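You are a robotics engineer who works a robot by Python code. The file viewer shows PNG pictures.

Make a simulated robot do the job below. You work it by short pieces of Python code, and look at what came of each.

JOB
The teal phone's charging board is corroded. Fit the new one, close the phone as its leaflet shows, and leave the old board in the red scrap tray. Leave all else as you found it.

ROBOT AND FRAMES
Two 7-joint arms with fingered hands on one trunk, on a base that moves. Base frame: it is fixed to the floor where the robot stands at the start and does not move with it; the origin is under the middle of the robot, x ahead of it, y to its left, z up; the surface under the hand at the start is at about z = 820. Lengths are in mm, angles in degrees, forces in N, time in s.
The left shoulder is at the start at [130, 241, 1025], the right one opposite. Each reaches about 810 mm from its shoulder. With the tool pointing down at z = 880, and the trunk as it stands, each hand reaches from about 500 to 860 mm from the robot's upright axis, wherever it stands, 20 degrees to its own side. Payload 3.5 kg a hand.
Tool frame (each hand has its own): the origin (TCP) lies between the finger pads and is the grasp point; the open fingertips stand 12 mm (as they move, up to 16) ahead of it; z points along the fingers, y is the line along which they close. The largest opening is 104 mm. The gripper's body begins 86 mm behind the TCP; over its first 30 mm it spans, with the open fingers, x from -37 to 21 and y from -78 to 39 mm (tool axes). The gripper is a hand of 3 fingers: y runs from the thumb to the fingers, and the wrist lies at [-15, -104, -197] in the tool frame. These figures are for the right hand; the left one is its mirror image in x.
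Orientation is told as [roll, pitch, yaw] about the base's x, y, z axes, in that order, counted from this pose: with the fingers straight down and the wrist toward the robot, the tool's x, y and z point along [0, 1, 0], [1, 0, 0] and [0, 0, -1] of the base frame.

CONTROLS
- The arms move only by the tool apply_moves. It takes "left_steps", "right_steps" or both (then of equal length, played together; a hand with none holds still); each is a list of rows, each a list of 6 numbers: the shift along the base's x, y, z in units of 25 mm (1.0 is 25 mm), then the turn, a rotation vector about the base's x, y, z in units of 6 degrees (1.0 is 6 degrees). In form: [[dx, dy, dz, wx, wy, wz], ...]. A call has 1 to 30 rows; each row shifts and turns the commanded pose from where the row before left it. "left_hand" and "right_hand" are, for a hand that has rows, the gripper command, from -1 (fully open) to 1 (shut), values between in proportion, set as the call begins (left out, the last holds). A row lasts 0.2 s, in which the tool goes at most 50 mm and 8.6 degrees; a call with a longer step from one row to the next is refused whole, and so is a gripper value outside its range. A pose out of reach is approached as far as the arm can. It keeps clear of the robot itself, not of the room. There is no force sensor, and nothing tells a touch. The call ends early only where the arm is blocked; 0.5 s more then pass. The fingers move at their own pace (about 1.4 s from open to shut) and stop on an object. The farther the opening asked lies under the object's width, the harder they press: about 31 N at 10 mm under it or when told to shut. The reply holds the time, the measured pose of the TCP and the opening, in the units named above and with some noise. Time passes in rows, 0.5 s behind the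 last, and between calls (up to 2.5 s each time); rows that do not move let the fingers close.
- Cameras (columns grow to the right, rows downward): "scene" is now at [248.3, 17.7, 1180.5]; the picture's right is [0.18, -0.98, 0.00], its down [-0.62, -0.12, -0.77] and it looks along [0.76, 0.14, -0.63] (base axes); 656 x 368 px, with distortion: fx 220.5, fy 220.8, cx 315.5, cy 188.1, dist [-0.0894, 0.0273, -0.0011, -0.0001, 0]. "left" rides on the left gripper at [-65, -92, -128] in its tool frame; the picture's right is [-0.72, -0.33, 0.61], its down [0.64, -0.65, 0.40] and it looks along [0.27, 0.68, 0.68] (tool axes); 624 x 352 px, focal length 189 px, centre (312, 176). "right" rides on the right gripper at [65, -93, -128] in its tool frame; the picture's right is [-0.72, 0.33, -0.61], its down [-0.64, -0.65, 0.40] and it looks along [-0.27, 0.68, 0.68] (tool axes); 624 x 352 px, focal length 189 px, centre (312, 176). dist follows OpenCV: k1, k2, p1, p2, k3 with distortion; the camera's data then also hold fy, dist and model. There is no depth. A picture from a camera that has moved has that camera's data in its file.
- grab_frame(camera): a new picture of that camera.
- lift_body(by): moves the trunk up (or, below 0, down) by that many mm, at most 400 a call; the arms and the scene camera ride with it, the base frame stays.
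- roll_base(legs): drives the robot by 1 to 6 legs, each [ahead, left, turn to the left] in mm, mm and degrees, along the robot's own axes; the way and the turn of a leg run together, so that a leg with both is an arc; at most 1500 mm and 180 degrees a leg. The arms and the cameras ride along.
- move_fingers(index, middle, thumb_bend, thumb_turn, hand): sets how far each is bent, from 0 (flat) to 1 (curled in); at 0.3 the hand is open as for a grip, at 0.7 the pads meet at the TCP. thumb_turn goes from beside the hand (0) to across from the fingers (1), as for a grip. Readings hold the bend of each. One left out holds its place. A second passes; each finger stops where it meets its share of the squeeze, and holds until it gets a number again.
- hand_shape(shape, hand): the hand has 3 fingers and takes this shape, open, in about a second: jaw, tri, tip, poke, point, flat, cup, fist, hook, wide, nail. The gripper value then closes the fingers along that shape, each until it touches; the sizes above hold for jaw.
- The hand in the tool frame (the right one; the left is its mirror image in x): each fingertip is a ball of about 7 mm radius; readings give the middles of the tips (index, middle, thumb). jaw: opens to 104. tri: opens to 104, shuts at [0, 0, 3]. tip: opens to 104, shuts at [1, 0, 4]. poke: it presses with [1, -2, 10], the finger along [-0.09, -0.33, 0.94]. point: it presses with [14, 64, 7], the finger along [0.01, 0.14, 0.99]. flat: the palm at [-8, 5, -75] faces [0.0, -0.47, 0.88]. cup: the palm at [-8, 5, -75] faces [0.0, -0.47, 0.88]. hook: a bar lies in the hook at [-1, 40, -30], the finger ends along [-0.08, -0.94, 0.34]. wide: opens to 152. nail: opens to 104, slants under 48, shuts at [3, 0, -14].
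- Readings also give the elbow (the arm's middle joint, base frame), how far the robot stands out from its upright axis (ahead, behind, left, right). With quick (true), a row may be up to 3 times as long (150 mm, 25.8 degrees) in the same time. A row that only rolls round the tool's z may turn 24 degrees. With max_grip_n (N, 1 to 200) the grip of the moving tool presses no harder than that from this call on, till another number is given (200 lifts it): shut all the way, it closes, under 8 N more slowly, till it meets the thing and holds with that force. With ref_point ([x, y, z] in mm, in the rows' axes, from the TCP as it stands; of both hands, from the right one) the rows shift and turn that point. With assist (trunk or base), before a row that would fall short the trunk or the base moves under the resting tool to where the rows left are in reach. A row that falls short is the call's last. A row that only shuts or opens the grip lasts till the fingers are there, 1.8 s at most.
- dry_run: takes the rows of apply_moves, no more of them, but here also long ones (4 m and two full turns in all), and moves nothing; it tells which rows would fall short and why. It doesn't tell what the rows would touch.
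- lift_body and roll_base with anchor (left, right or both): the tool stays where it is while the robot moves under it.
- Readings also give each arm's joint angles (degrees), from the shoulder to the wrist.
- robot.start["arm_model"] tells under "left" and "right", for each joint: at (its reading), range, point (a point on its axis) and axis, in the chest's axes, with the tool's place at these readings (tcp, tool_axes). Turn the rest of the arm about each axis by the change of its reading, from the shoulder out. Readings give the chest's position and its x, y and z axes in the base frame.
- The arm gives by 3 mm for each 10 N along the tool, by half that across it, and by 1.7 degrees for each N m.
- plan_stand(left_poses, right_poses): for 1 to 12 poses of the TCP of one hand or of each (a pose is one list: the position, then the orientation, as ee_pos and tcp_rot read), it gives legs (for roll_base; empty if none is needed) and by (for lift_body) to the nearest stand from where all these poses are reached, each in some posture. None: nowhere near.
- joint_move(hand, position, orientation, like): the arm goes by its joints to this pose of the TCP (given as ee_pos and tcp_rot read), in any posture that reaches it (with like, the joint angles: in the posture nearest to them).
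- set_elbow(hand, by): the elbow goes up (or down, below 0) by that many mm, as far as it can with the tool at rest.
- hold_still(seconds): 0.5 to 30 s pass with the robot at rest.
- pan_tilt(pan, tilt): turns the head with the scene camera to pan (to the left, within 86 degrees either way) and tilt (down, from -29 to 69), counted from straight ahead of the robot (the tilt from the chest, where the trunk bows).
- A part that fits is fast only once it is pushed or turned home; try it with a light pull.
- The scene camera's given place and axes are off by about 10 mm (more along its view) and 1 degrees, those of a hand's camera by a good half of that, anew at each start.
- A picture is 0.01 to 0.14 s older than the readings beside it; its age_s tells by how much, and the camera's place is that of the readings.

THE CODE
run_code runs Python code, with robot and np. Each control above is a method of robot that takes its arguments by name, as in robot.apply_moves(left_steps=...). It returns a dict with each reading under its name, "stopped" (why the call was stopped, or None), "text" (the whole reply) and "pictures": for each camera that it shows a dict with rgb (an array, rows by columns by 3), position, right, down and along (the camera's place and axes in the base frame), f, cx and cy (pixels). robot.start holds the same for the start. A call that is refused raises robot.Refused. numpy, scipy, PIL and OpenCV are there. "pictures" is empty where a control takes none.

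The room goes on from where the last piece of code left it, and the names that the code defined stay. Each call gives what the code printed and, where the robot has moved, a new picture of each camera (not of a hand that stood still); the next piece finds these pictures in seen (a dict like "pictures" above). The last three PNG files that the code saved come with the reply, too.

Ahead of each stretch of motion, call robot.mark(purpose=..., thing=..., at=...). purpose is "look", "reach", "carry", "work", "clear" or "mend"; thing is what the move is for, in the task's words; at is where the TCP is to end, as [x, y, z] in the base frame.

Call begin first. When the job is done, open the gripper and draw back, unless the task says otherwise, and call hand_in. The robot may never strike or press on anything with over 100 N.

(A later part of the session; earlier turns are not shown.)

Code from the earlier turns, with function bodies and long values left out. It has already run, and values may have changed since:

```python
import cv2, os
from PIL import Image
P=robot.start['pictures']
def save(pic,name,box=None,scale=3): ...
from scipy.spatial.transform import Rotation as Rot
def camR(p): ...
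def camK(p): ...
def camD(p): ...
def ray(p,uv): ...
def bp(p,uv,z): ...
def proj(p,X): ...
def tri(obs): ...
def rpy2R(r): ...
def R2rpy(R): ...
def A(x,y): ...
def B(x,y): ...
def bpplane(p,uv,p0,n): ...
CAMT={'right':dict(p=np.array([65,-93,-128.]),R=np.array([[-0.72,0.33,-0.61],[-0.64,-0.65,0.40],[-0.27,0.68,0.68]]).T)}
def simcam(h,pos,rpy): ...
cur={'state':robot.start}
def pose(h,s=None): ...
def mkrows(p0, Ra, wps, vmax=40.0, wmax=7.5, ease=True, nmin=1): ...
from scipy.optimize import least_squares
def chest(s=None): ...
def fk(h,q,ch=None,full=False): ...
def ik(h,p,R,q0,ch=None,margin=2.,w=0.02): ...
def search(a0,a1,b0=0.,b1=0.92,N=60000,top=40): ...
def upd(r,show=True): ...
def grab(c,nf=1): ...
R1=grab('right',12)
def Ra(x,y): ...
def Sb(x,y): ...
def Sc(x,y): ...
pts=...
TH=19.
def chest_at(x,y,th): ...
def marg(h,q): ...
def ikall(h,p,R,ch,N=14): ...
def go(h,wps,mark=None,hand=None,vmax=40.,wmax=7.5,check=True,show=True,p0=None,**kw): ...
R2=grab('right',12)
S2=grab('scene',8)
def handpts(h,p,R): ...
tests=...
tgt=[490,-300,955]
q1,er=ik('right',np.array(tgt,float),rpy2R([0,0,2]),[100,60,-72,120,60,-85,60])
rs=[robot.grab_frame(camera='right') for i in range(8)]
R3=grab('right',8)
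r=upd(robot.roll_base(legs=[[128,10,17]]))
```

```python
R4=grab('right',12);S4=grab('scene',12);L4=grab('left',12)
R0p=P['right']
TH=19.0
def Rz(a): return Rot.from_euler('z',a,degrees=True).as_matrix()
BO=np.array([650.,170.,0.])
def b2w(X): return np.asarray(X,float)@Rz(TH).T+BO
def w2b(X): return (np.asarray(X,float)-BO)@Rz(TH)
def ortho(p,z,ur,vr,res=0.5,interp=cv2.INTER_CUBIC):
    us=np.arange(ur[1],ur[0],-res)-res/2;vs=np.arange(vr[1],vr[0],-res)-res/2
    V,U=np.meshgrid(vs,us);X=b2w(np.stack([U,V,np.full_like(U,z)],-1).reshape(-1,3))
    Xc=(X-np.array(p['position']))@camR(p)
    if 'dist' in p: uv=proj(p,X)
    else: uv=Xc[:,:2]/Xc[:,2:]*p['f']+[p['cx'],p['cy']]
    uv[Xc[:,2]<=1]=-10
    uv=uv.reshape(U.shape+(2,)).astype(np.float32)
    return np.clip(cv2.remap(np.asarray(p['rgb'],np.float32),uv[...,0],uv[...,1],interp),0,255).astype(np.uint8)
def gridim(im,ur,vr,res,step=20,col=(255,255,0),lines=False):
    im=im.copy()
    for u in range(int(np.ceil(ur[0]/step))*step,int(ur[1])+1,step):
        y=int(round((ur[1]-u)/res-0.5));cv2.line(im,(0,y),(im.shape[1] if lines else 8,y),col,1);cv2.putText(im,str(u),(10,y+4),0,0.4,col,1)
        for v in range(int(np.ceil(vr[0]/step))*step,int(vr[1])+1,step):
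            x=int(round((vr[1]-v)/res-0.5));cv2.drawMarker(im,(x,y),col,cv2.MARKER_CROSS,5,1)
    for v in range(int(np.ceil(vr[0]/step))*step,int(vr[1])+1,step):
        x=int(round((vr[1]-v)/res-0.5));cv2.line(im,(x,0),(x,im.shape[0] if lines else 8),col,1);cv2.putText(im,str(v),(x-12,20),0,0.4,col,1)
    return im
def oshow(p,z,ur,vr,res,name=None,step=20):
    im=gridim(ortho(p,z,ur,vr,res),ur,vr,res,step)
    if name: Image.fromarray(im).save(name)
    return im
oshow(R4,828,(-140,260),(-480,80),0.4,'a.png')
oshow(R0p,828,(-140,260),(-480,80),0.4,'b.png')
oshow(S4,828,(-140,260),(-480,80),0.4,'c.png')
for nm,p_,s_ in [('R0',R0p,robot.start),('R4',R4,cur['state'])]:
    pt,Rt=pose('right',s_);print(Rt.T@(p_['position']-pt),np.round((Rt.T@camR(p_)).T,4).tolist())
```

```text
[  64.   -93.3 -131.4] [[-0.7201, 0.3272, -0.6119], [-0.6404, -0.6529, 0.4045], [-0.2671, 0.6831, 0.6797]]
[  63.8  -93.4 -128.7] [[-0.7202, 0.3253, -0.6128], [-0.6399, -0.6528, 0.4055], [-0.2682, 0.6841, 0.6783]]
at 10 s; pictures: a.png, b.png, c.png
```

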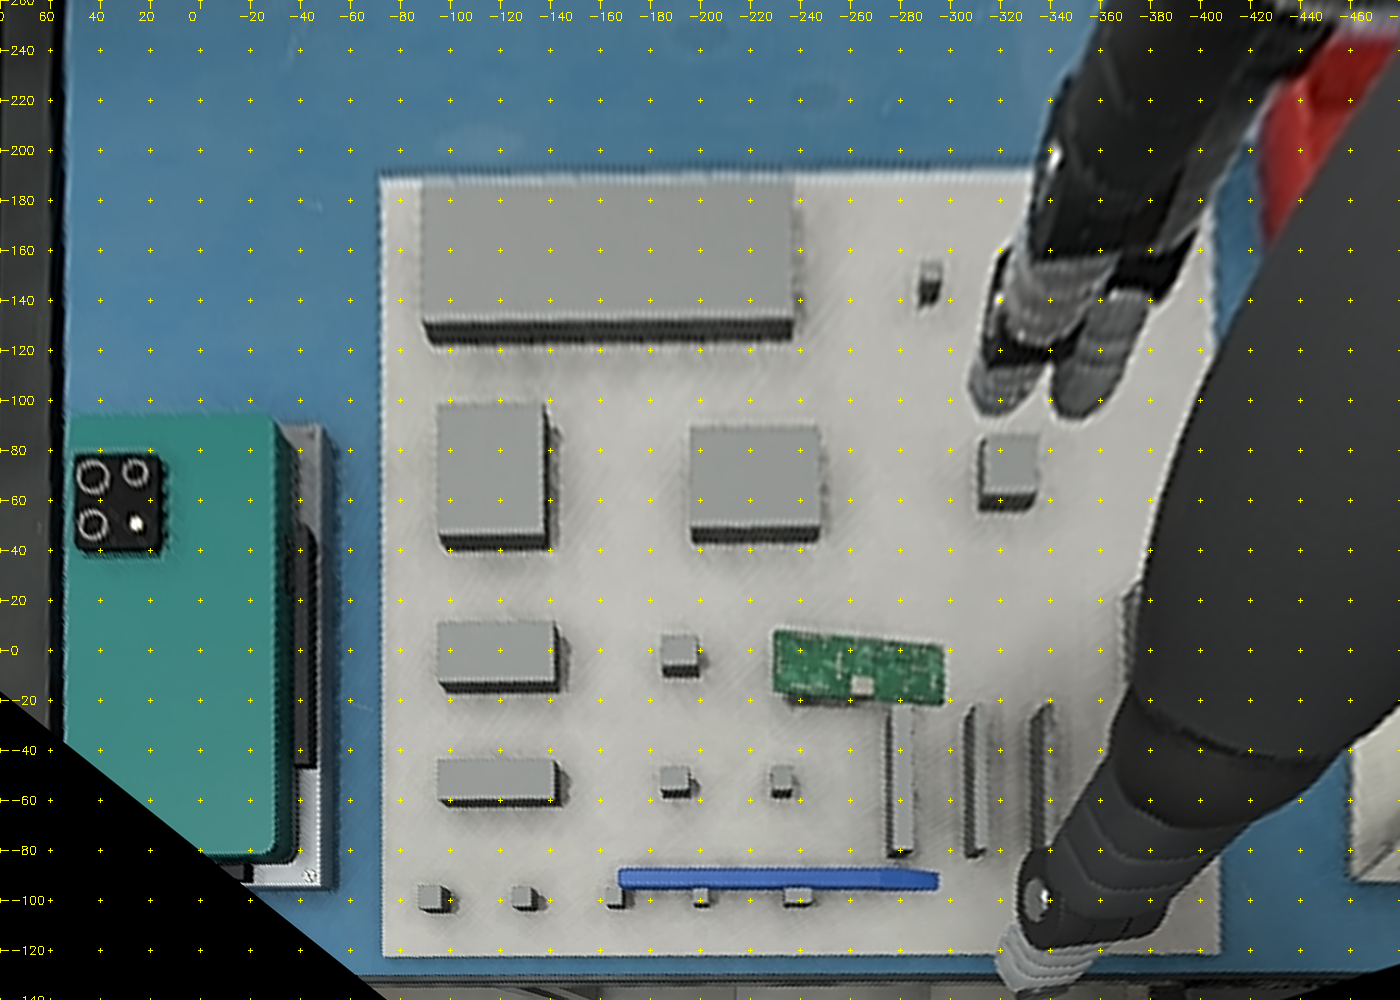

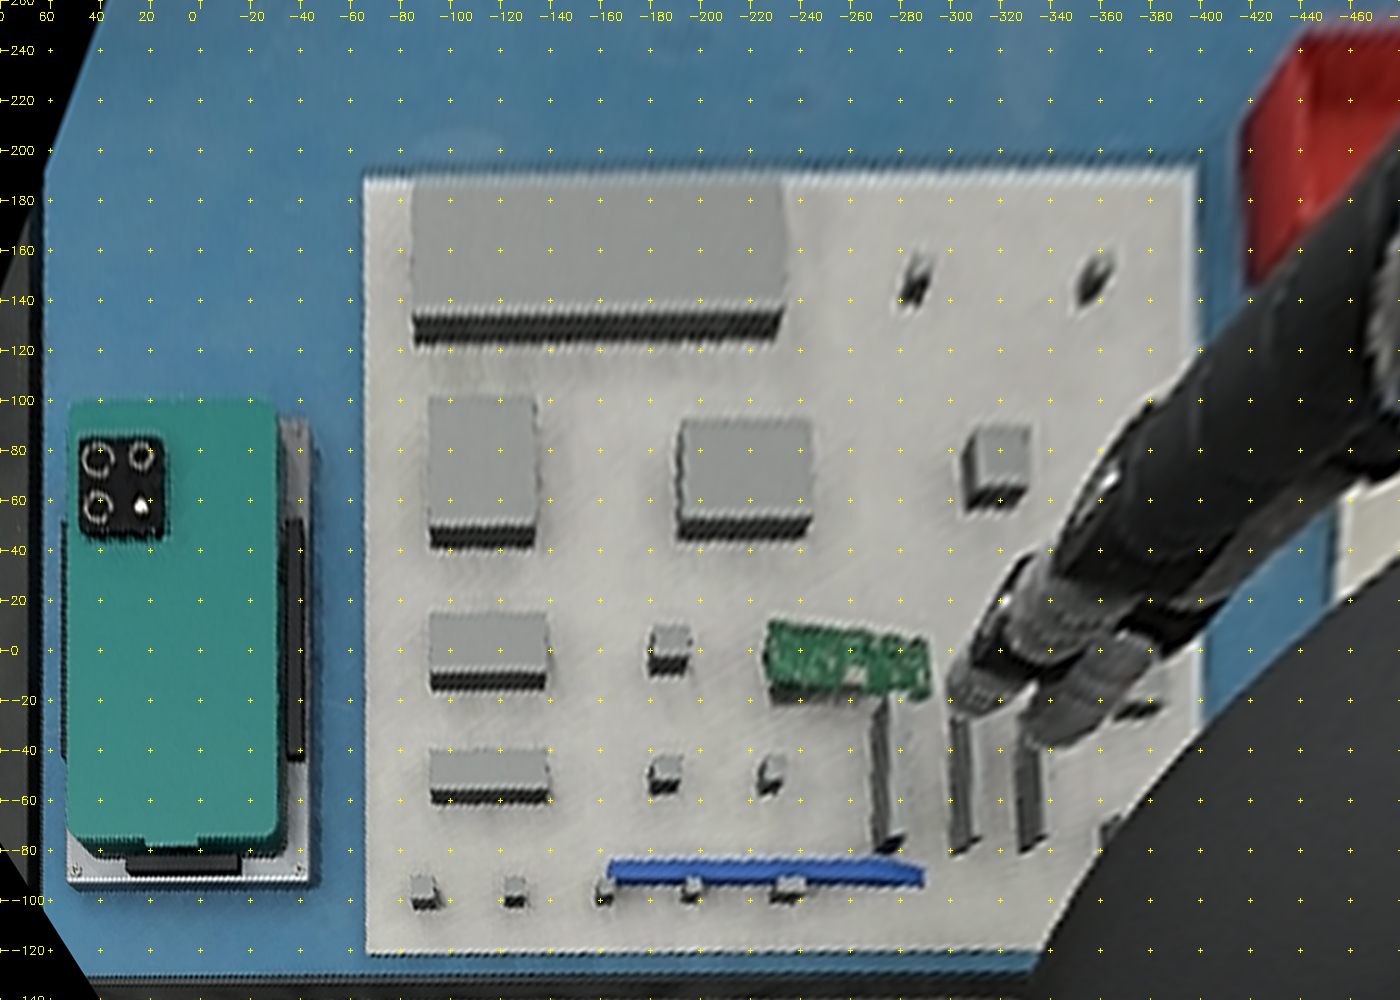

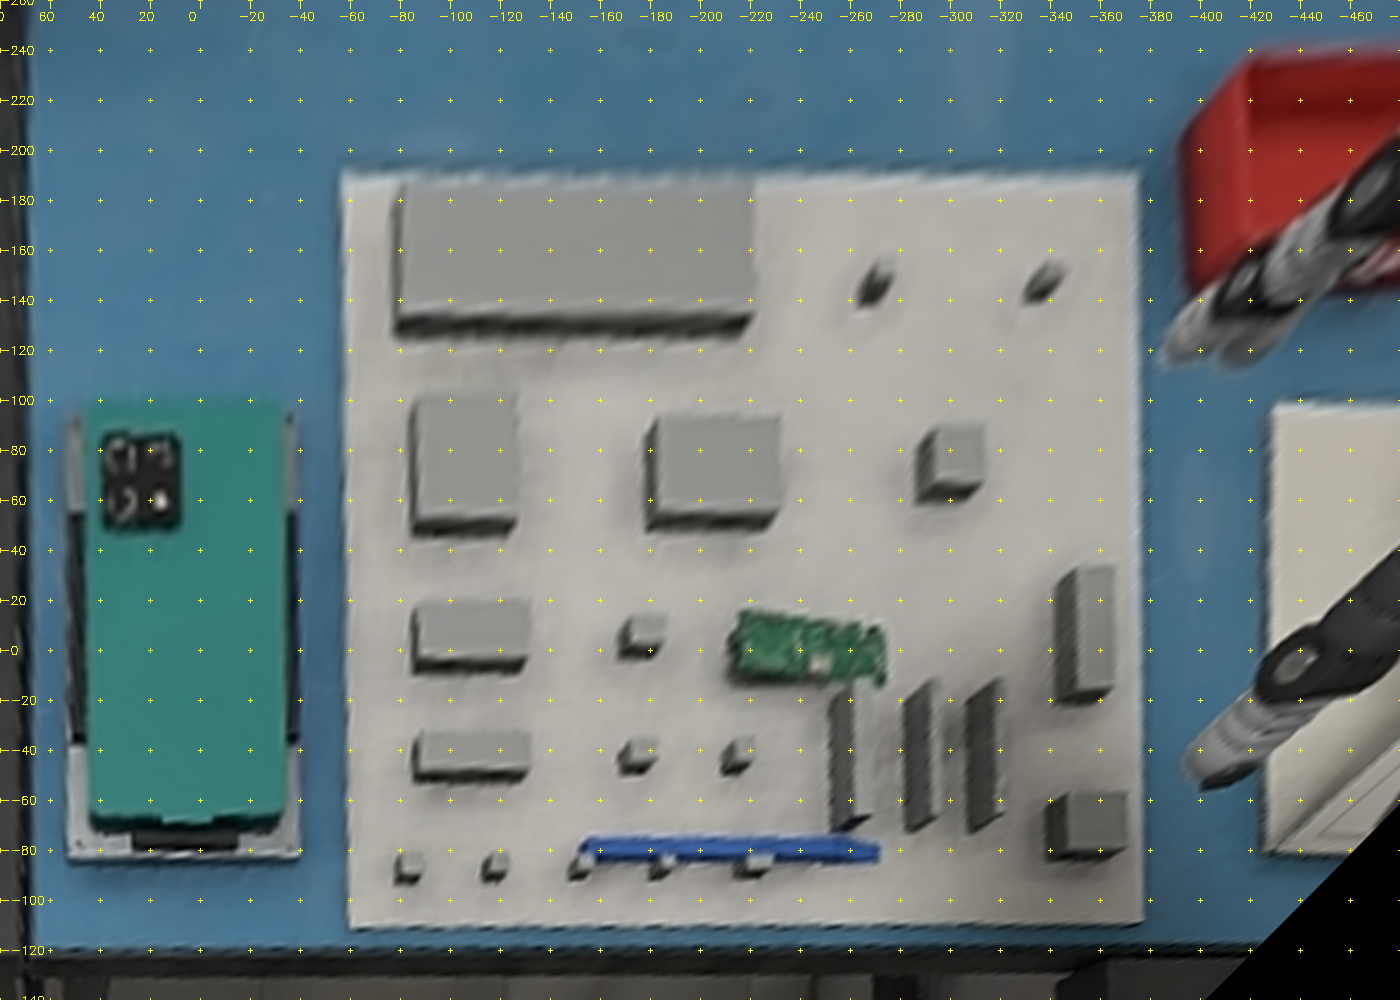

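```python
dat=[(R0p,[549.5,-81.5,966.3],[-0.1,0,0],robot.start['right_joint angles'],chest(robot.start)),
(R1,[714.0,-479.7,953.4],[38.3,-21.9,-24.1],[84.0,70.8,-51.7,75.7,-90.0,34.5,-154.1],chest(robot.start)),
(R2,[663.5,-401.9,910.4],[52.5,-0.1,-9.7],[81.1,68.2,-51.4,71.3,-61.2,53.2,-164.5],chest(robot.start)),
(R3,[489.4,-299.2,954.9],[-0.3,-0.2,2.0],[102.3,73.9,-55.3,130.7,78.0,-91.2,51.4],None),
(R4,[676.5,-115.0,955.2],[0.1,0.1,19.0],[102.2,73.8,-55.2,130.3,78.4,-91.1,51.2],chest())]
for p_,pos,rpy,q,ch in dat:
    Rt=rpy2R(rpy);a=Rt.T@(p_['position']-pos);dR=np.degrees(Rot.from_matrix((Rt.T@camR(p_))@CAMT['right']['R'].T).as_rotvec())
    s=''
    if ch is not None:
        pf,Rf=fk('right',q,ch);s=(pf-pos,Rf.T@(p_['position']-pf))
    print(a,np.round(dR,2).tolist(),s)
for p_,s_ in [(P['left'],robot.start),(L4,cur['state'])]:
    pt,Rt=pose('left',s_);print(Rt.T@(p_['position']-pt))
save(R4,'a.png',(0,0,400,330),4)
```

```text
[  64.   -93.3 -131.4] [0.0, 0.0, 0.0] (array([-0.7, -0.2,  2.4]), array([  64.4,  -92.6, -128.9]))
[  63.4  -93.8 -128.6] [-0.14, -0.07, -0.12] (array([-1.7, -0.2,  0.6]), array([  63.6,  -92.4, -127.2]))
[  66.6  -93.7 -127.8] [-0.01, -0.22, 0.0] (array([-1.9,  1.8,  1.9]), array([  64.2,  -91.5, -127.8]))
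[  65.1  -93.4 -128.5] [-0.24, -0.04, -0.0] 
[  63.8  -93.4 -128.7] [-0.11, -0.02, 0.06] (array([-0.8,  0.6,  0.5]), array([  63. ,  -92.7, -128.3]))
[ -64.7  -92.7 -130.5]
[ -65.2  -92.1 -127.6]
at 10 s; pictures: a.png
```

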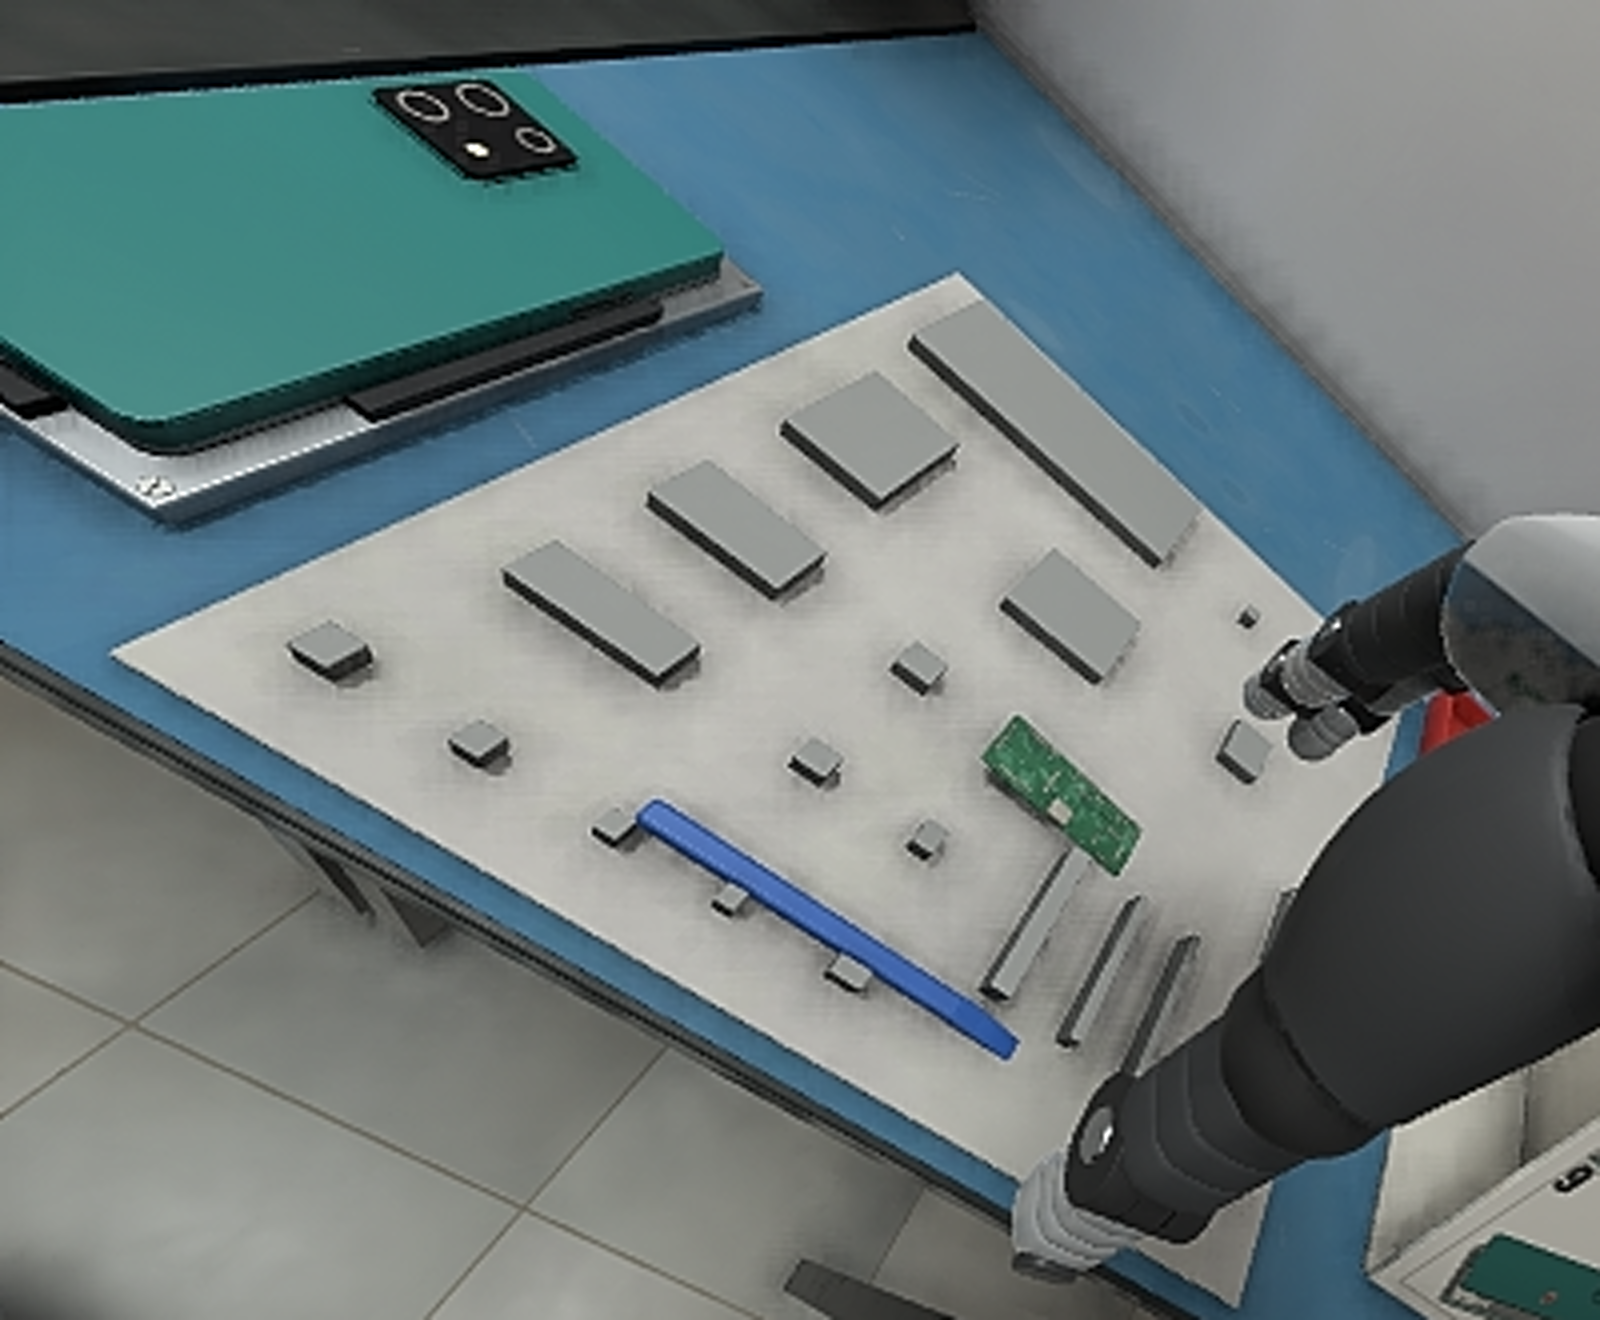

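```python
from scipy.ndimage import map_coordinates, gaussian_filter1d
from scipy.sparse import lil_matrix
HE={'right':np.zeros(6),'left':np.zeros(6)}   # hand-eye correction in camera axes: mm, deg
def corr(p,he,dv=None):
    R=camR(p);pos=np.array(p['position'],float)+R@he[:3];R=R@Rot.from_rotvec(np.radians(he[3:6])).as_matrix()
    if dv is not None:
        pos=pos+dv[:3];R=Rot.from_rotvec(np.radians(dv[3:6])).as_matrix()@R
    q=dict(p);q.update(position=pos,right=R[:,0],down=R[:,1],along=R[:,2]);return q
def fproj(p,X):
    Xc=(np.asarray(X,float)-p['position'])@np.array([p['right'],p['down'],p['along']]).T
    return Xc[...,:2]/Xc[...,2:]*p['f']+np.array([p['cx'],p['cy']])
def edge_meas(p,A,B,rng_=2.5,step=5,mask=None,pol=None,thr=4):
    # A,B world end points; returns list of measured pixel points on the edge
    Xc=(np.array([A,B])-p['position'])@camR(p)
    if Xc[:,2].min()<15: return np.zeros((0,2))
    a,b=fproj(p,np.array([A,B]));Ln=np.linalg.norm(b-a)
    if Ln<3 or Ln>3000: return np.zeros((0,2))
    t=(b-a)/Ln;nn=np.array([-t[1],t[0]]);m=max(int((Ln-2)/step),1);out=[]
    ds=np.arange(-rng_-1,rng_+1.01,0.25);hw=min(step,Ln-2)/2
    img=p['rgb']
    for s in (np.arange(m)+0.5)/m*(Ln-2)+1:
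        c=a+t*s
        if not(4<c[0]<img.shape[1]-5 and 4<c[1]<img.shape[0]-5): continue
        if mask is not None and cv2.pointPolygonTest(mask,(float(c[0]),float(c[1])),True)>-3: continue
        G=c+np.linspace(-hw,hw,7)[:,None,None]*t+ds[None,:,None]*nn
        pr=cv2.remap(np.asarray(img,np.float32),G[...,0].astype(np.float32),G[...,1].astype(np.float32),cv2.INTER_CUBIC).mean(0)
        g=gaussian_filter1d(pr,1.5,axis=0,order=1)*4
        g=np.linalg.norm(g,axis=1)/1.732 if pol is None else (g@pol)
        w=g[4:-4]*np.exp(-0.5*(ds[4:-4]/(rng_*1.2))**2);i=int(np.argmax(w))+4
        while 0<i<len(g)-1 and g[i+1]>g[i]: i+=1
        while 0<i<len(g)-1 and g[i-1]>g[i]: i-=1
        if i<3 or i>len(g)-4 or g[i]<thr: continue
        off=0.5*(g[i-1]-g[i+1])/(g[i-1]-2*g[i]+g[i+1]-1e-9)
        out.append(c+nn*(ds[i]+off*0.25))
    return np.array(out).reshape(-1,2)
def line_res(p,A,B,pts):
    a,b=fproj(p,np.array([A,B]));t=(b-a)/np.linalg.norm(b-a);return (pts-a)@np.array([-t[1],t[0]])
def overlay(p,edges,name,box=None,scale=4,col=(255,0,255),pts=None):
    im=np.clip(np.asarray(p['rgb']),0,255).astype(np.uint8);x0,y0,x1,y1=box or (0,0,im.shape[1],im.shape[0])
    im=cv2.resize(im[y0:y1,x0:x1],None,fx=scale,fy=scale,interpolation=cv2.INTER_CUBIC)
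    for A,B in edges:
        if (((np.array([A,B])-p['position'])@camR(p))[:,2]).min()<10: continue
        uv=(fproj(p,np.array([A,B]))-[x0,y0]+0.5)*scale-0.5
        if np.abs(uv).max()<2e4: cv2.line(im,tuple(np.round(uv[0]*16).astype(int)),tuple(np.round(uv[1]*16).astype(int)),col,1,cv2.LINE_AA,4)
    if pts is not None:
        for X in pts:
            uv=(fproj(p,np.array([X]))[0]-[x0,y0]+0.5)*scale-0.5;cv2.drawMarker(im,tuple(np.round(uv).astype(int)),(255,255,0),cv2.MARKER_CROSS,9,1)
    if name: Image.fromarray(im).save(name)
    return im
oshow(R2,828,(-140,260),(-480,80),0.4,'a.png')
oshow(R3,828,(-140,260),(-480,80),0.4,'b.png')
```

```text
at 10 s; pictures: a.png, b.png
```

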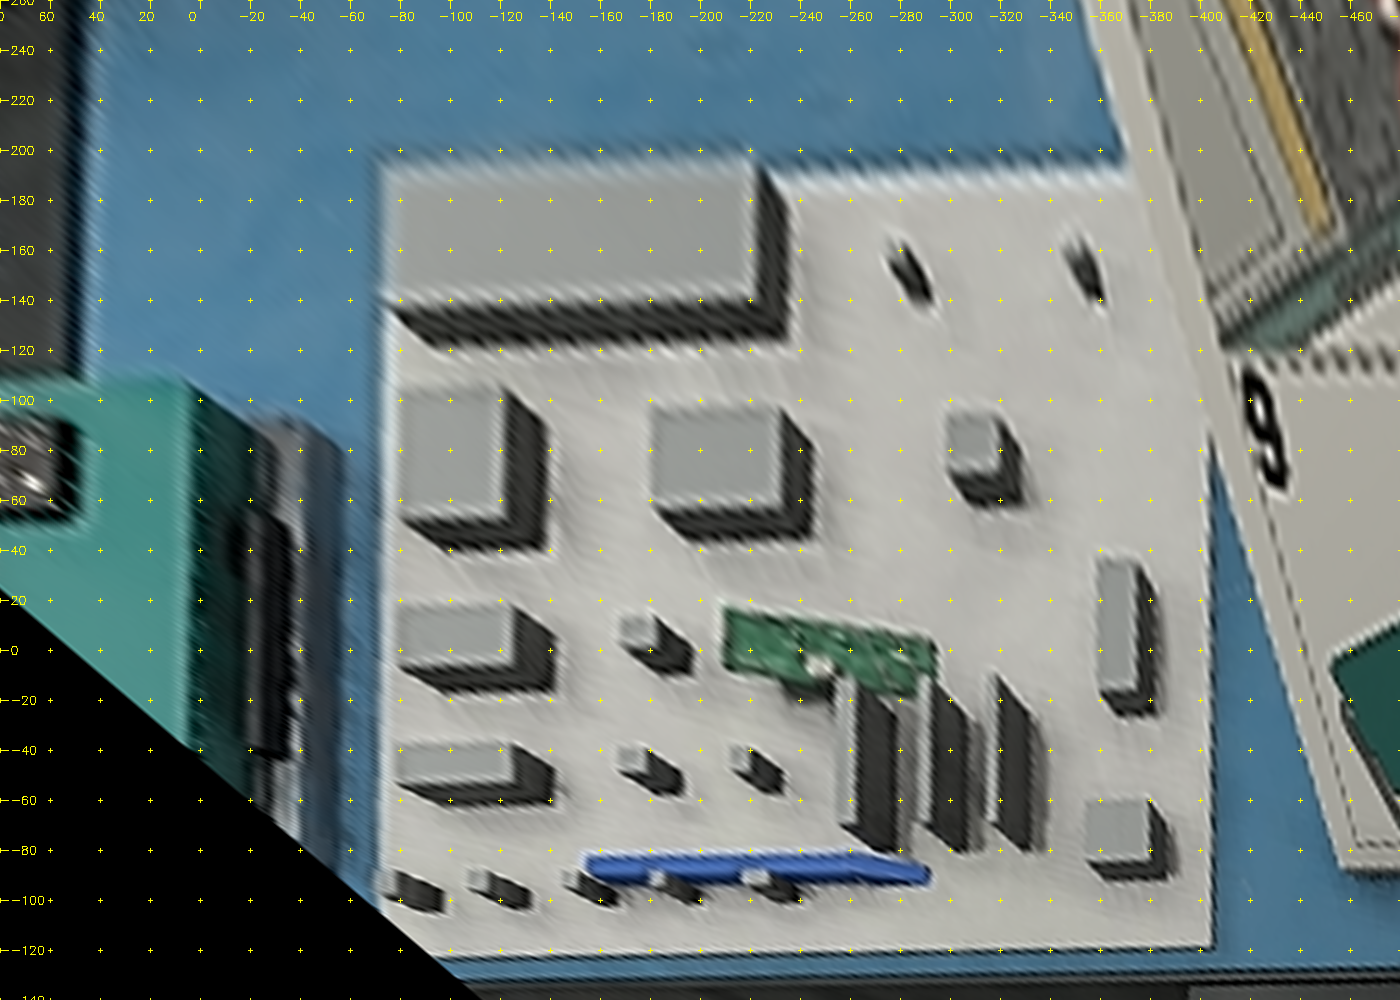

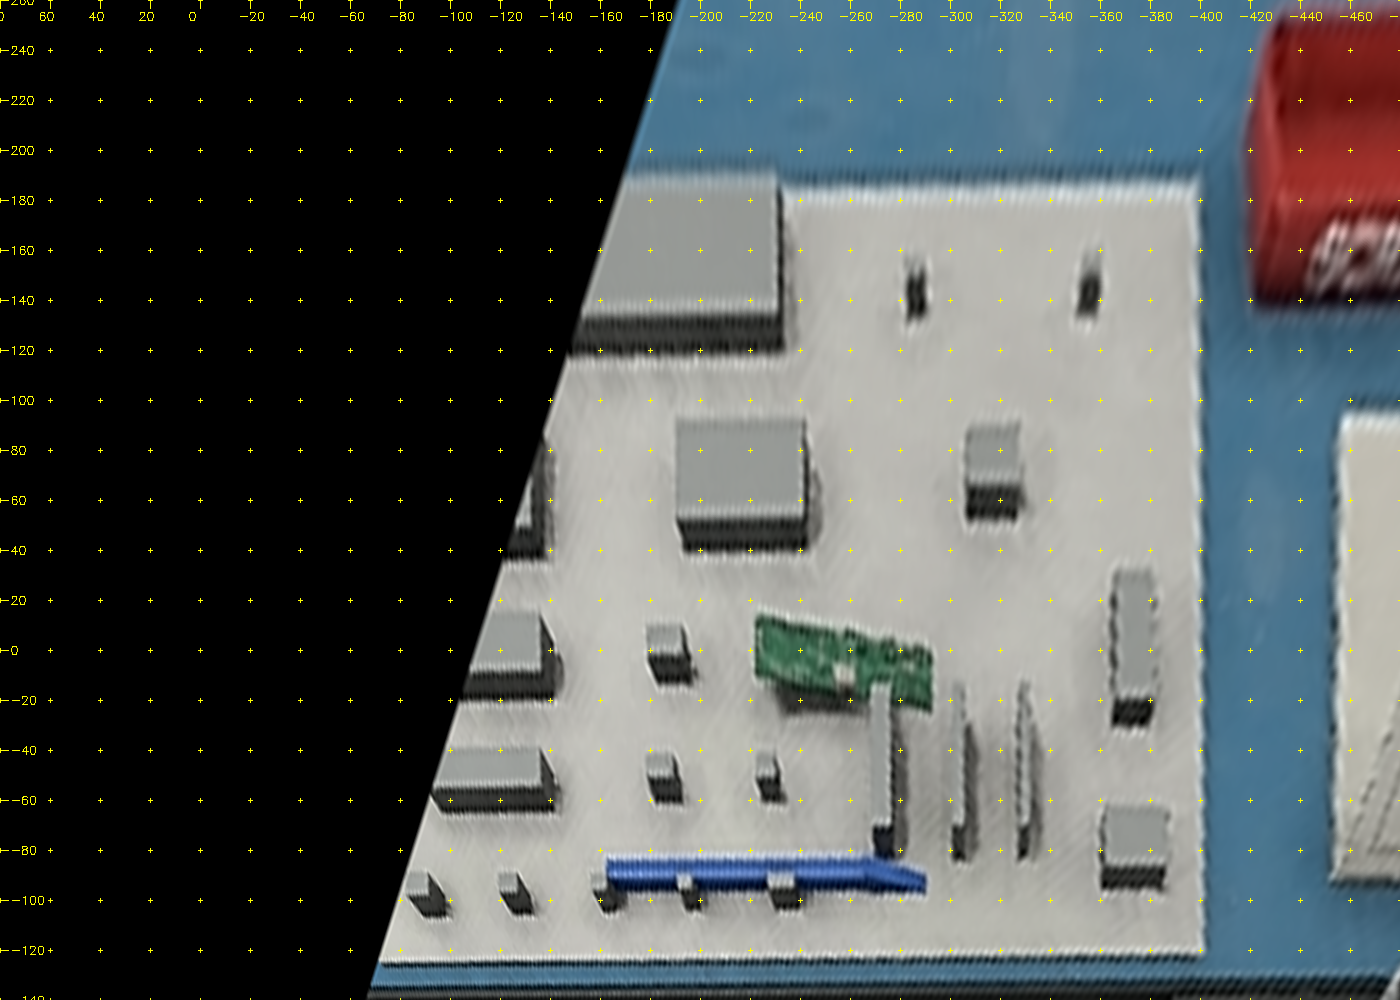

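```python
def o2px(p,u,v,z=828): return fproj(p,b2w([[u,v,z]]))[0]
views={'R0':dict(p=R0p,pre=1),'R2':dict(p=R2,pre=1),'R3':dict(p=R3,pre=1),'R4':dict(p=R4,pre=0)}
man={ # name: {view:(u,v)}
'A_fl':dict(R0=(136,-84),R4=(133,-88),R2=(139,-73)),'A_fr':dict(R0=(137,-234),R4=(133,-238),R2=(141,-221),R3=(136,-231)),
'B_bl':dict(R0=(101,-91),R4=(98,-95),R2=(105,-79)),'B_br':dict(R0=(101,-134),R4=(98,-138),R2=(105,-121)),'B_fl':dict(R0=(51,-91),R4=(47,-95),R2=(54,-79)),'B_fr':dict(R0=(51,-134),R4=(47,-138),R2=(54,-121)),
'C_bl':dict(R0=(92,-192),R4=(89,-196),R2=(96,-180),R3=(92,-190)),'C_br':dict(R0=(92,-244),R4=(90,-248),R2=(97,-232),R3=(92,-242)),'C_fl':dict(R0=(54,-193),R4=(50,-196),R2=(57,-180),R3=(54,-190)),'C_fr':dict(R0=(54,-245),R4=(50,-248),R2=(58,-232),R3=(54,-242)),
'E_bl':dict(R0=(-40,-92),R4=(-44,-95),R2=(-38,-79)),'E_fr':dict(R0=(-56,-139),R4=(-60,-142),R2=(-53,-126),R3=(-55,-136)),
'M_nl':dict(R0=(-121,-66),R4=(-122,-73)),'M_nr':dict(R4=(-122,-408),R2=(-119,-406),R3=(-122,-401)),'M_fl':dict(R0=(190,-65),R4=(190,-72)),'M_fr':dict(R0=(192,-398),R3=(187,-399)),
'G_fl':dict(R2=(-83,-354),R3=(-85,-360)),}
names=list(man)
def prebase(p,b):
    R=Rz(b[2]);q=dict(p);q['position']=R@p['position']+[b[0],b[1],0]
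    for k in ['right','down','along']: q[k]=R@p[k]
    return q
vn=list(views)
def unpack(x):
    he=x[:6];b=x[6:9];dv=x[9:9+6*len(vn)].reshape(-1,6);X=x[9+6*len(vn):].reshape(-1,3);return he,b,dv,X
def f(x):
    he,b,dv,X=unpack(x);r=[he[:3]/5,he[3:]/0.6,b[:2]/5,b[2:]/0.5,(dv[:,:3]/1.).ravel(),(dv[:,3:]/0.1).ravel()]
    for j,v in enumerate(vn):
        p=corr(views[v]['p'],he,dv[j])
        if views[v]['pre']: p=prebase(p,b)
        for i,nm in enumerate(names):
            if v in man[nm]: r.append((fproj(p,X[i:i+1])[0]-o2px(views[v]['p'],*man[nm][v]))/0.5)
    return np.concatenate(r)
X0=np.array([b2w([*list(man[nm].values())[0],828]) for nm in names])
sol=least_squares(f,np.concatenate([np.zeros(9+6*len(vn)),X0.ravel()]));he,b,dv,X=unpack(sol.x)
np.set_printoptions(precision=2)
print(he,b);print(dv);print(np.sqrt(np.mean(sol.fun**2)))
for nm,x in zip(names,w2b(X)): print(nm,x)
print(np.sqrt(np.diag(np.linalg.inv(sol.jac.T@sol.jac)))[:9])
```

```text
[1.3  0.97 1.17 0.44 0.11 0.25] [-1.64 -3.29 -0.16]
[[ 0.2   0.13 -0.    0.01 -0.01 -0.01]
 [-0.35  0.07  0.03 -0.01  0.01  0.01]
 [ 0.09 -0.33  0.21 -0.01 -0.02  0.02]
 [ 0.07  0.13 -0.23  0.02  0.01 -0.01]]
0.24128714808219295
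A_fl [131.48 -90.19 833.81]
A_fr [ 129.15 -237.82  835.36]
B_bl [ 96.64 -97.2  833.9 ]
B_br [  95.31 -139.75  834.79]
B_fl [ 46.47 -97.23 833.76]
B_fr [  45.34 -139.75  834.66]
C_bl [  86.46 -196.84  834.53]
C_br [  86.69 -248.01  834.56]
C_fl [  47.86 -197.13  834.81]
C_fr [  47.82 -248.2   834.76]
E_bl [-43.9  -97.98 834.04]
E_fr [ -59.49 -143.95  833.87]
M_nl [-118.53  -70.39  822.67]
M_nr [-118.74 -409.63  825.02]
M_fl [197.8  -70.14 826.84]
M_fr [ 195.27 -406.83  828.54]
G_fl [ -89.72 -365.09  833.3 ]
[2.81 3.67 4.42 0.23 0.28 0.31 1.86 2.71 0.16]
at 10 s; pictures: none, as the robot has not moved
```

```python
HE['right']=he.copy()
def toolpose_from_cam(p,h='right'):
    # nominal tool pose implied by the (uncorrected) camera pose
    Rt=camR(p)@CAMN[h]['R'].T;return np.array(p['position'])-Rt@CAMN[h]['p'],Rt
CAMN={}
Rs=[ (rpy2R(d[2]).T@camR(d[0])) for d in dat]
CAMN['right']=dict(p=np.array([64.6,-93.3,-128.3]),R=Rot.from_matrix(Rs).mean().as_matrix())
CAMN['left']=dict(p=np.array([-64.9,-92.3,-128.0]),R=CAMT['left']['R'])
def circles(p,centers,rad,name,box,scale=8,im=None):
    if im is None: im=overlay(p,[],None,box,scale)
    for C in centers:
        d=C-p['position'];L=np.linalg.norm(d);d/=L;a=np.cross(d,[0.3,0.2,1]);a/=np.linalg.norm(a);b=np.cross(d,a)
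        th=np.linspace(0,2*np.pi,60)[:,None];X=C+rad*(np.cos(th)*a+np.sin(th)*b)*L/np.sqrt(L*L-rad*rad)
        uv=(fproj(p,X)-box[:2]+0.5)*scale-0.5;cv2.polylines(im,[np.round(uv*16).astype(np.int32)],True,(255,0,255),1,cv2.LINE_AA,4)
    if name: Image.fromarray(im).save(name)
    return im
pt,Rt=toolpose_from_cam(R4);tips=pt+np.array(cur['state']['right_fingertips'])@Rt.T
pc=corr(R4,he)
i1=circles(pc,tips,7,None,np.array([295,135,375,205]),9);i2=circles(pc,tips,7,None,np.array([235,265,315,335]),9)
Image.fromarray(np.hstack([i1,i2])).save('a.png')
c0=prebase(corr(R0p,he,dv[0]),b);c4=corr(R4,he,dv[3]);c2=prebase(corr(R2,he,dv[1]),b)
for nm,a0,a4 in [('flash',(58,23.5),(51,25.5)),('cover far right',(100,-31),(94,-29)),('screw',(-88,-40),(-90.5,-44)),('board bl',(12,-227),(8,-230)),('board fr',(-20,-292),(-22,-297))]:
    X,er=tri([(c0,o2px(R0p,*a0)),(c4,o2px(R4,*a4))]);print(nm,w2b(X),er)
```

```text
Traceback (most recent call last):
  File "code23", line 20, in <module>
    i1=circles(pc,tips,7,None,np.array([295,135,375,205]),9);i2=circles(pc,tips,7,None,np.array([235,265,315,335]),9)
  File "code23", line 11, in circles
    if im is None: im=overlay(p,[],None,box,scale)
                      ~~~~~~~^^^^^^^^^^^^^^^^^^^^^
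  File "code21", line 40, in overlay
    im=np.clip(np.asarray(p['rgb']),0,255).astype(np.uint8);x0,y0,x1,y1=box or (0,0,im.shape[1],im.shape[0])
                                                                        ^^^^^^^^^^^^^^^^^^^^^^^^^^^^^^^^^^^^
ValueError: The truth value of an array with more than one element is ambiguous. Use a.any() or a.all()
at 10 s; pictures: none, as the robot has not moved
```

```python
def circles(p,centers,rad,name,box,scale=8,im=None):
    if im is None: im=overlay(p,[],None,tuple(box),scale)
    for C in centers:
        d=C-p['position'];L=np.linalg.norm(d);d/=L;a=np.cross(d,[0.3,0.2,1]);a/=np.linalg.norm(a);b=np.cross(d,a)
        th=np.linspace(0,2*np.pi,60)[:,None];X=C+rad*(np.cos(th)*a+np.sin(th)*b)*L/np.sqrt(L*L-rad*rad)
        uv=(fproj(p,X)-np.array(box[:2])+0.5)*scale-0.5;cv2.polylines(im,[np.round(uv*16).astype(np.int32)],True,(255,0,255),1,cv2.LINE_AA,4)
    if name: Image.fromarray(im).save(name)
    return im
i1=circles(pc,tips,7,None,[295,135,375,205],9);i2=circles(pc,tips,7,None,[235,265,315,335],9)
Image.fromarray(np.hstack([i1,i2])).save('a.png')
c0=prebase(corr(R0p,he,dv[0]),b);c4=corr(R4,he,dv[3]);c2=prebase(corr(R2,he,dv[1]),b)
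for nm,a0,a4 in [('flash',(58,23.5),(51,25.5)),('cover far right',(100,-31),(94,-29)),('screw',(-88,-40),(-90.5,-44)),('board bl',(12,-227),(8,-230)),('board fr',(-20,-292),(-22,-297))]:
    X,er=tri([(c0,o2px(R0p,*a0)),(c4,o2px(R4,*a4))]);print(nm,w2b(X),er)
```

```text
flash [ 39.68   9.55 846.43] [array([-0., -0.]), array([-0.,  0.])]
cover far right [ 79.71 -41.59 846.48] [array([-0. , -0.2]), array([-0. ,  0.2])]
screw [-88.53 -45.57 829.91] [array([-0.1, -0.2]), array([-0. ,  0.3])]
board bl [   5.82 -230.17  835.64] [array([-0. , -0.1]), array([-0. ,  0.1])]
board fr [ -20.45 -297.32  829.5 ] [array([-0.1, -0.2]), array([0. , 0.3])]
at 10 s; pictures: a.png
```

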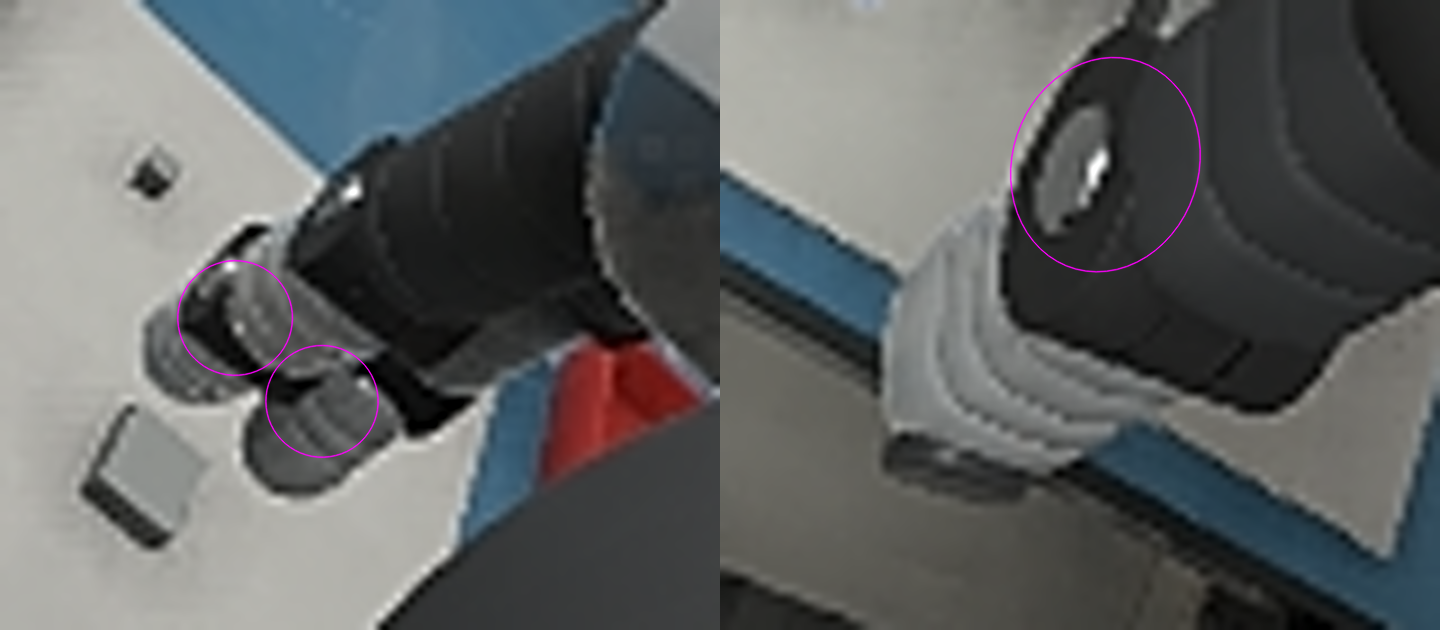

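```python
print(cur['state']['right_fingertips'],pt,R2rpy(Rt))
uv=proj(S4,tips);print(uv)
im=cv2.resize(np.clip(S4['rgb'],0,255).astype(np.uint8)[150:300,500:656],None,fx=7,fy=7,interpolation=cv2.INTER_CUBIC)
for a in uv: cv2.circle(im,tuple(np.round((a-[500,150]+0.5)*7).astype(int)),28,(255,0,255),1)
Image.fromarray(im).save('a.png')
pl,Rl=pose('left');tl=pl+np.array(cur['state']['left_fingertips'])@Rl.T
uv=proj(S4,tl);im=cv2.resize(np.clip(S4['rgb'],0,255).astype(np.uint8)[90:230,70:230],None,fx=7,fy=7,interpolation=cv2.INTER_CUBIC)
for a in uv: cv2.circle(im,tuple(np.round((a-[70,90]+0.5)*7).astype(int)),28,(255,0,255),1)
Image.fromarray(im).save('b.png')
circles(L4,tl,7,'c.png',[200,100,400,320],5);
```

```text
[[5.4, 57.9, 3.3], [-10.6, 58.5, 4.3], [-0.2, -58.9, 2.1]] [ 676.61 -115.8   955.59] [ 0.15  0.09 18.93]
[[538.42 205.06]
 [548.16 206.22]
 [613.61 273.69]]
at 10 s; pictures: a.png, b.png, c.png
```

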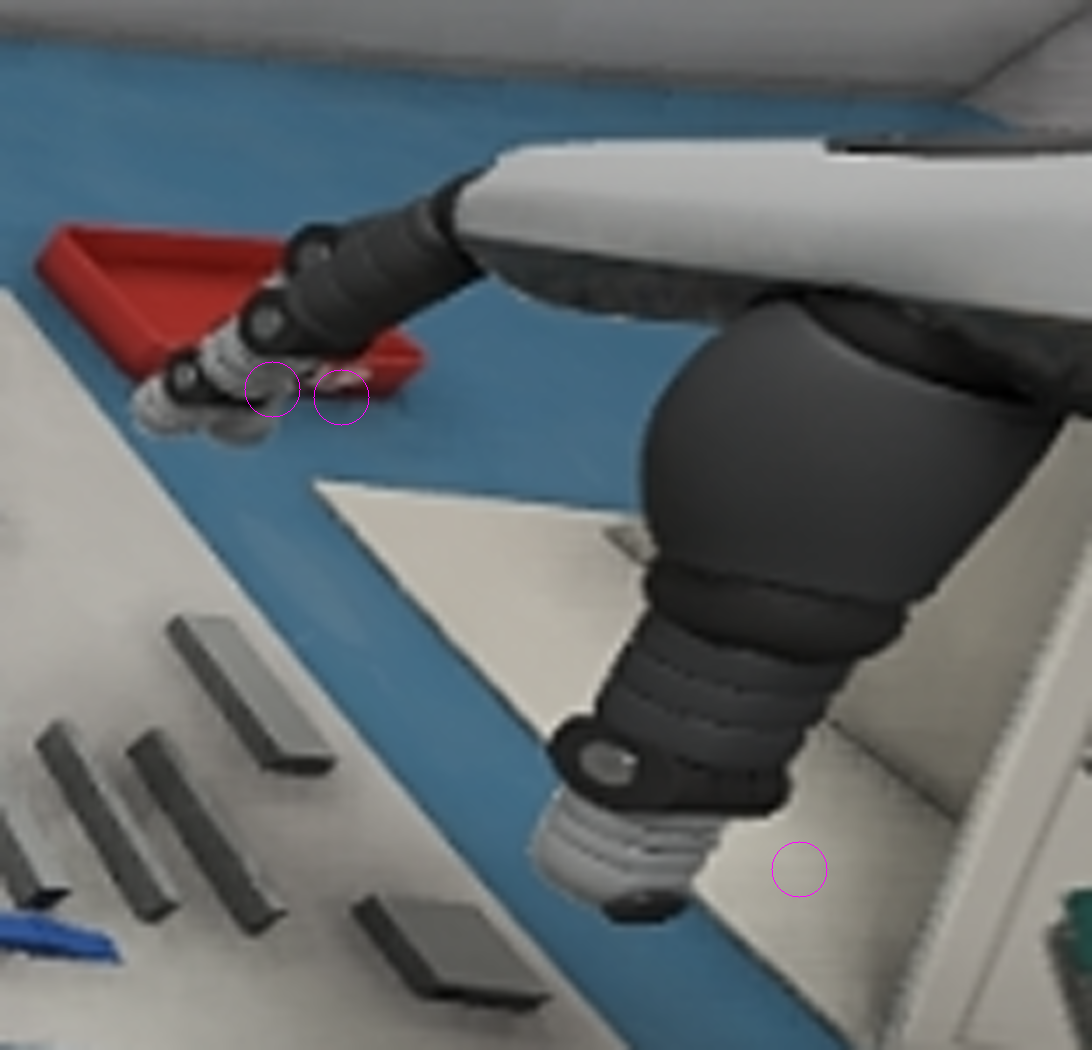

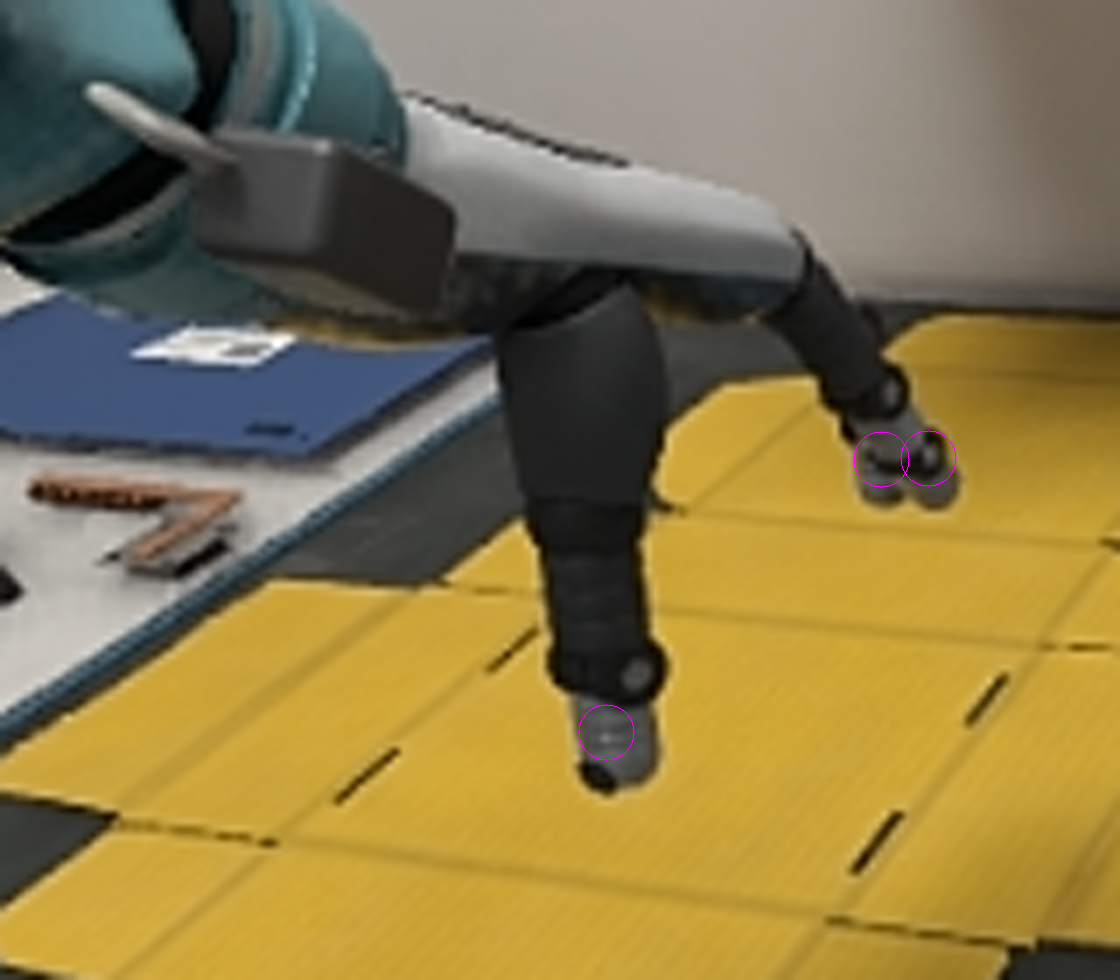

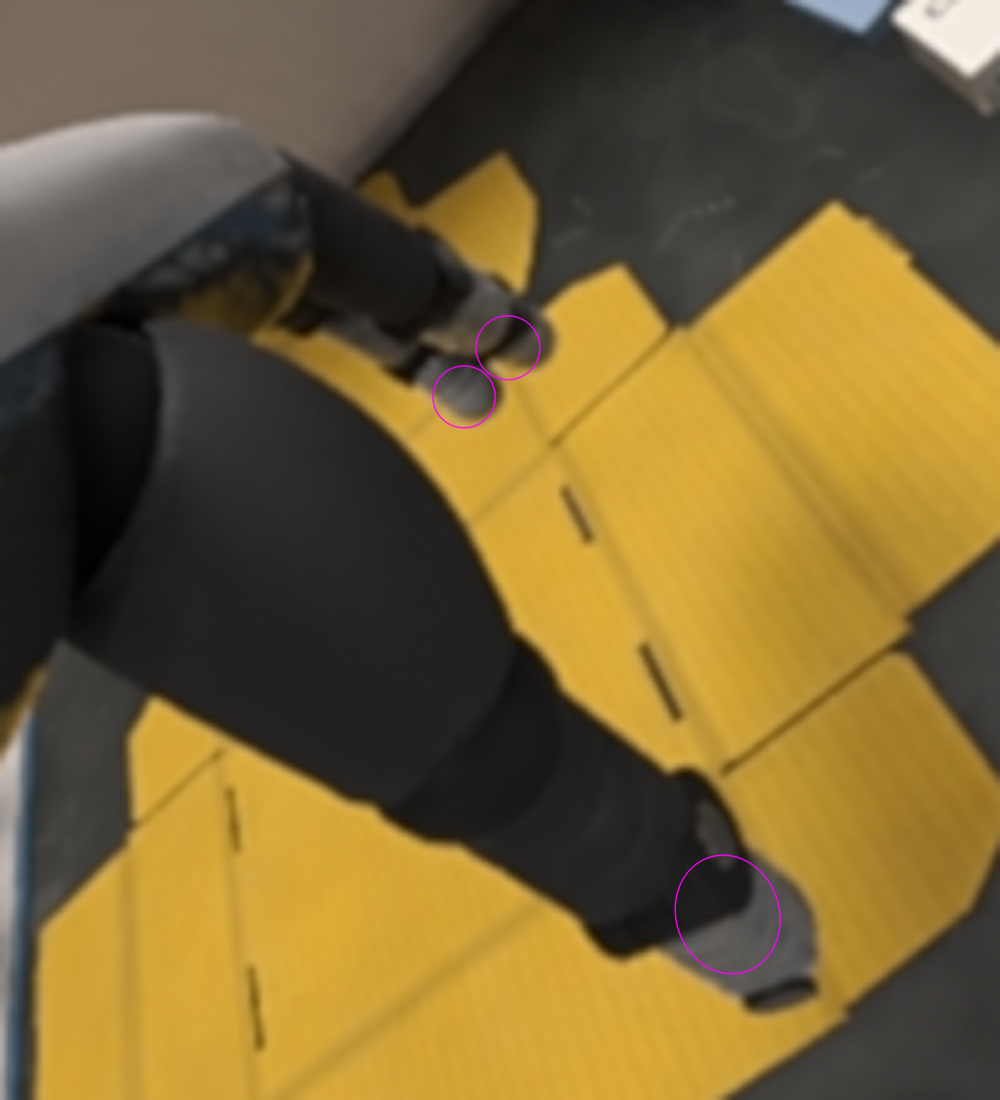

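```python
def BP(u,v,z): return b2w([u,v,z])
def YR(y): return rpy2R([0,0,TH+y])
r=go('right',[(BP(-25,-110,925),YR(45))],mark=('reach','back cover of the teal phone'))
R5=grab('right',12);st5=dict(cur['state'])
print(toolpose_from_cam(R5)[0],BP(-25,-110,925))
save(R5,'a.png',(0,0,400,330),4)
```

```text
t 12.6 stopped None
  left [510.8, 461.6, 976.0] [-0.1, 0.0, 17.0] w 103.9 jaw q [80.3, 55.3, -21.1, 126.7, 68.7, -114.5, 46.1]
  right [661.7, 58.8, 925.8] [0.0, 0.0, 64.1] w 104.1 jaw q [99.2, 47.0, -60.2, 117.2, 82.0, -79.1, 21.2]
[660.82  59.64 927.14] [662.17  57.85 925.  ]
at 13 s; pictures: scene, right, a.png
```

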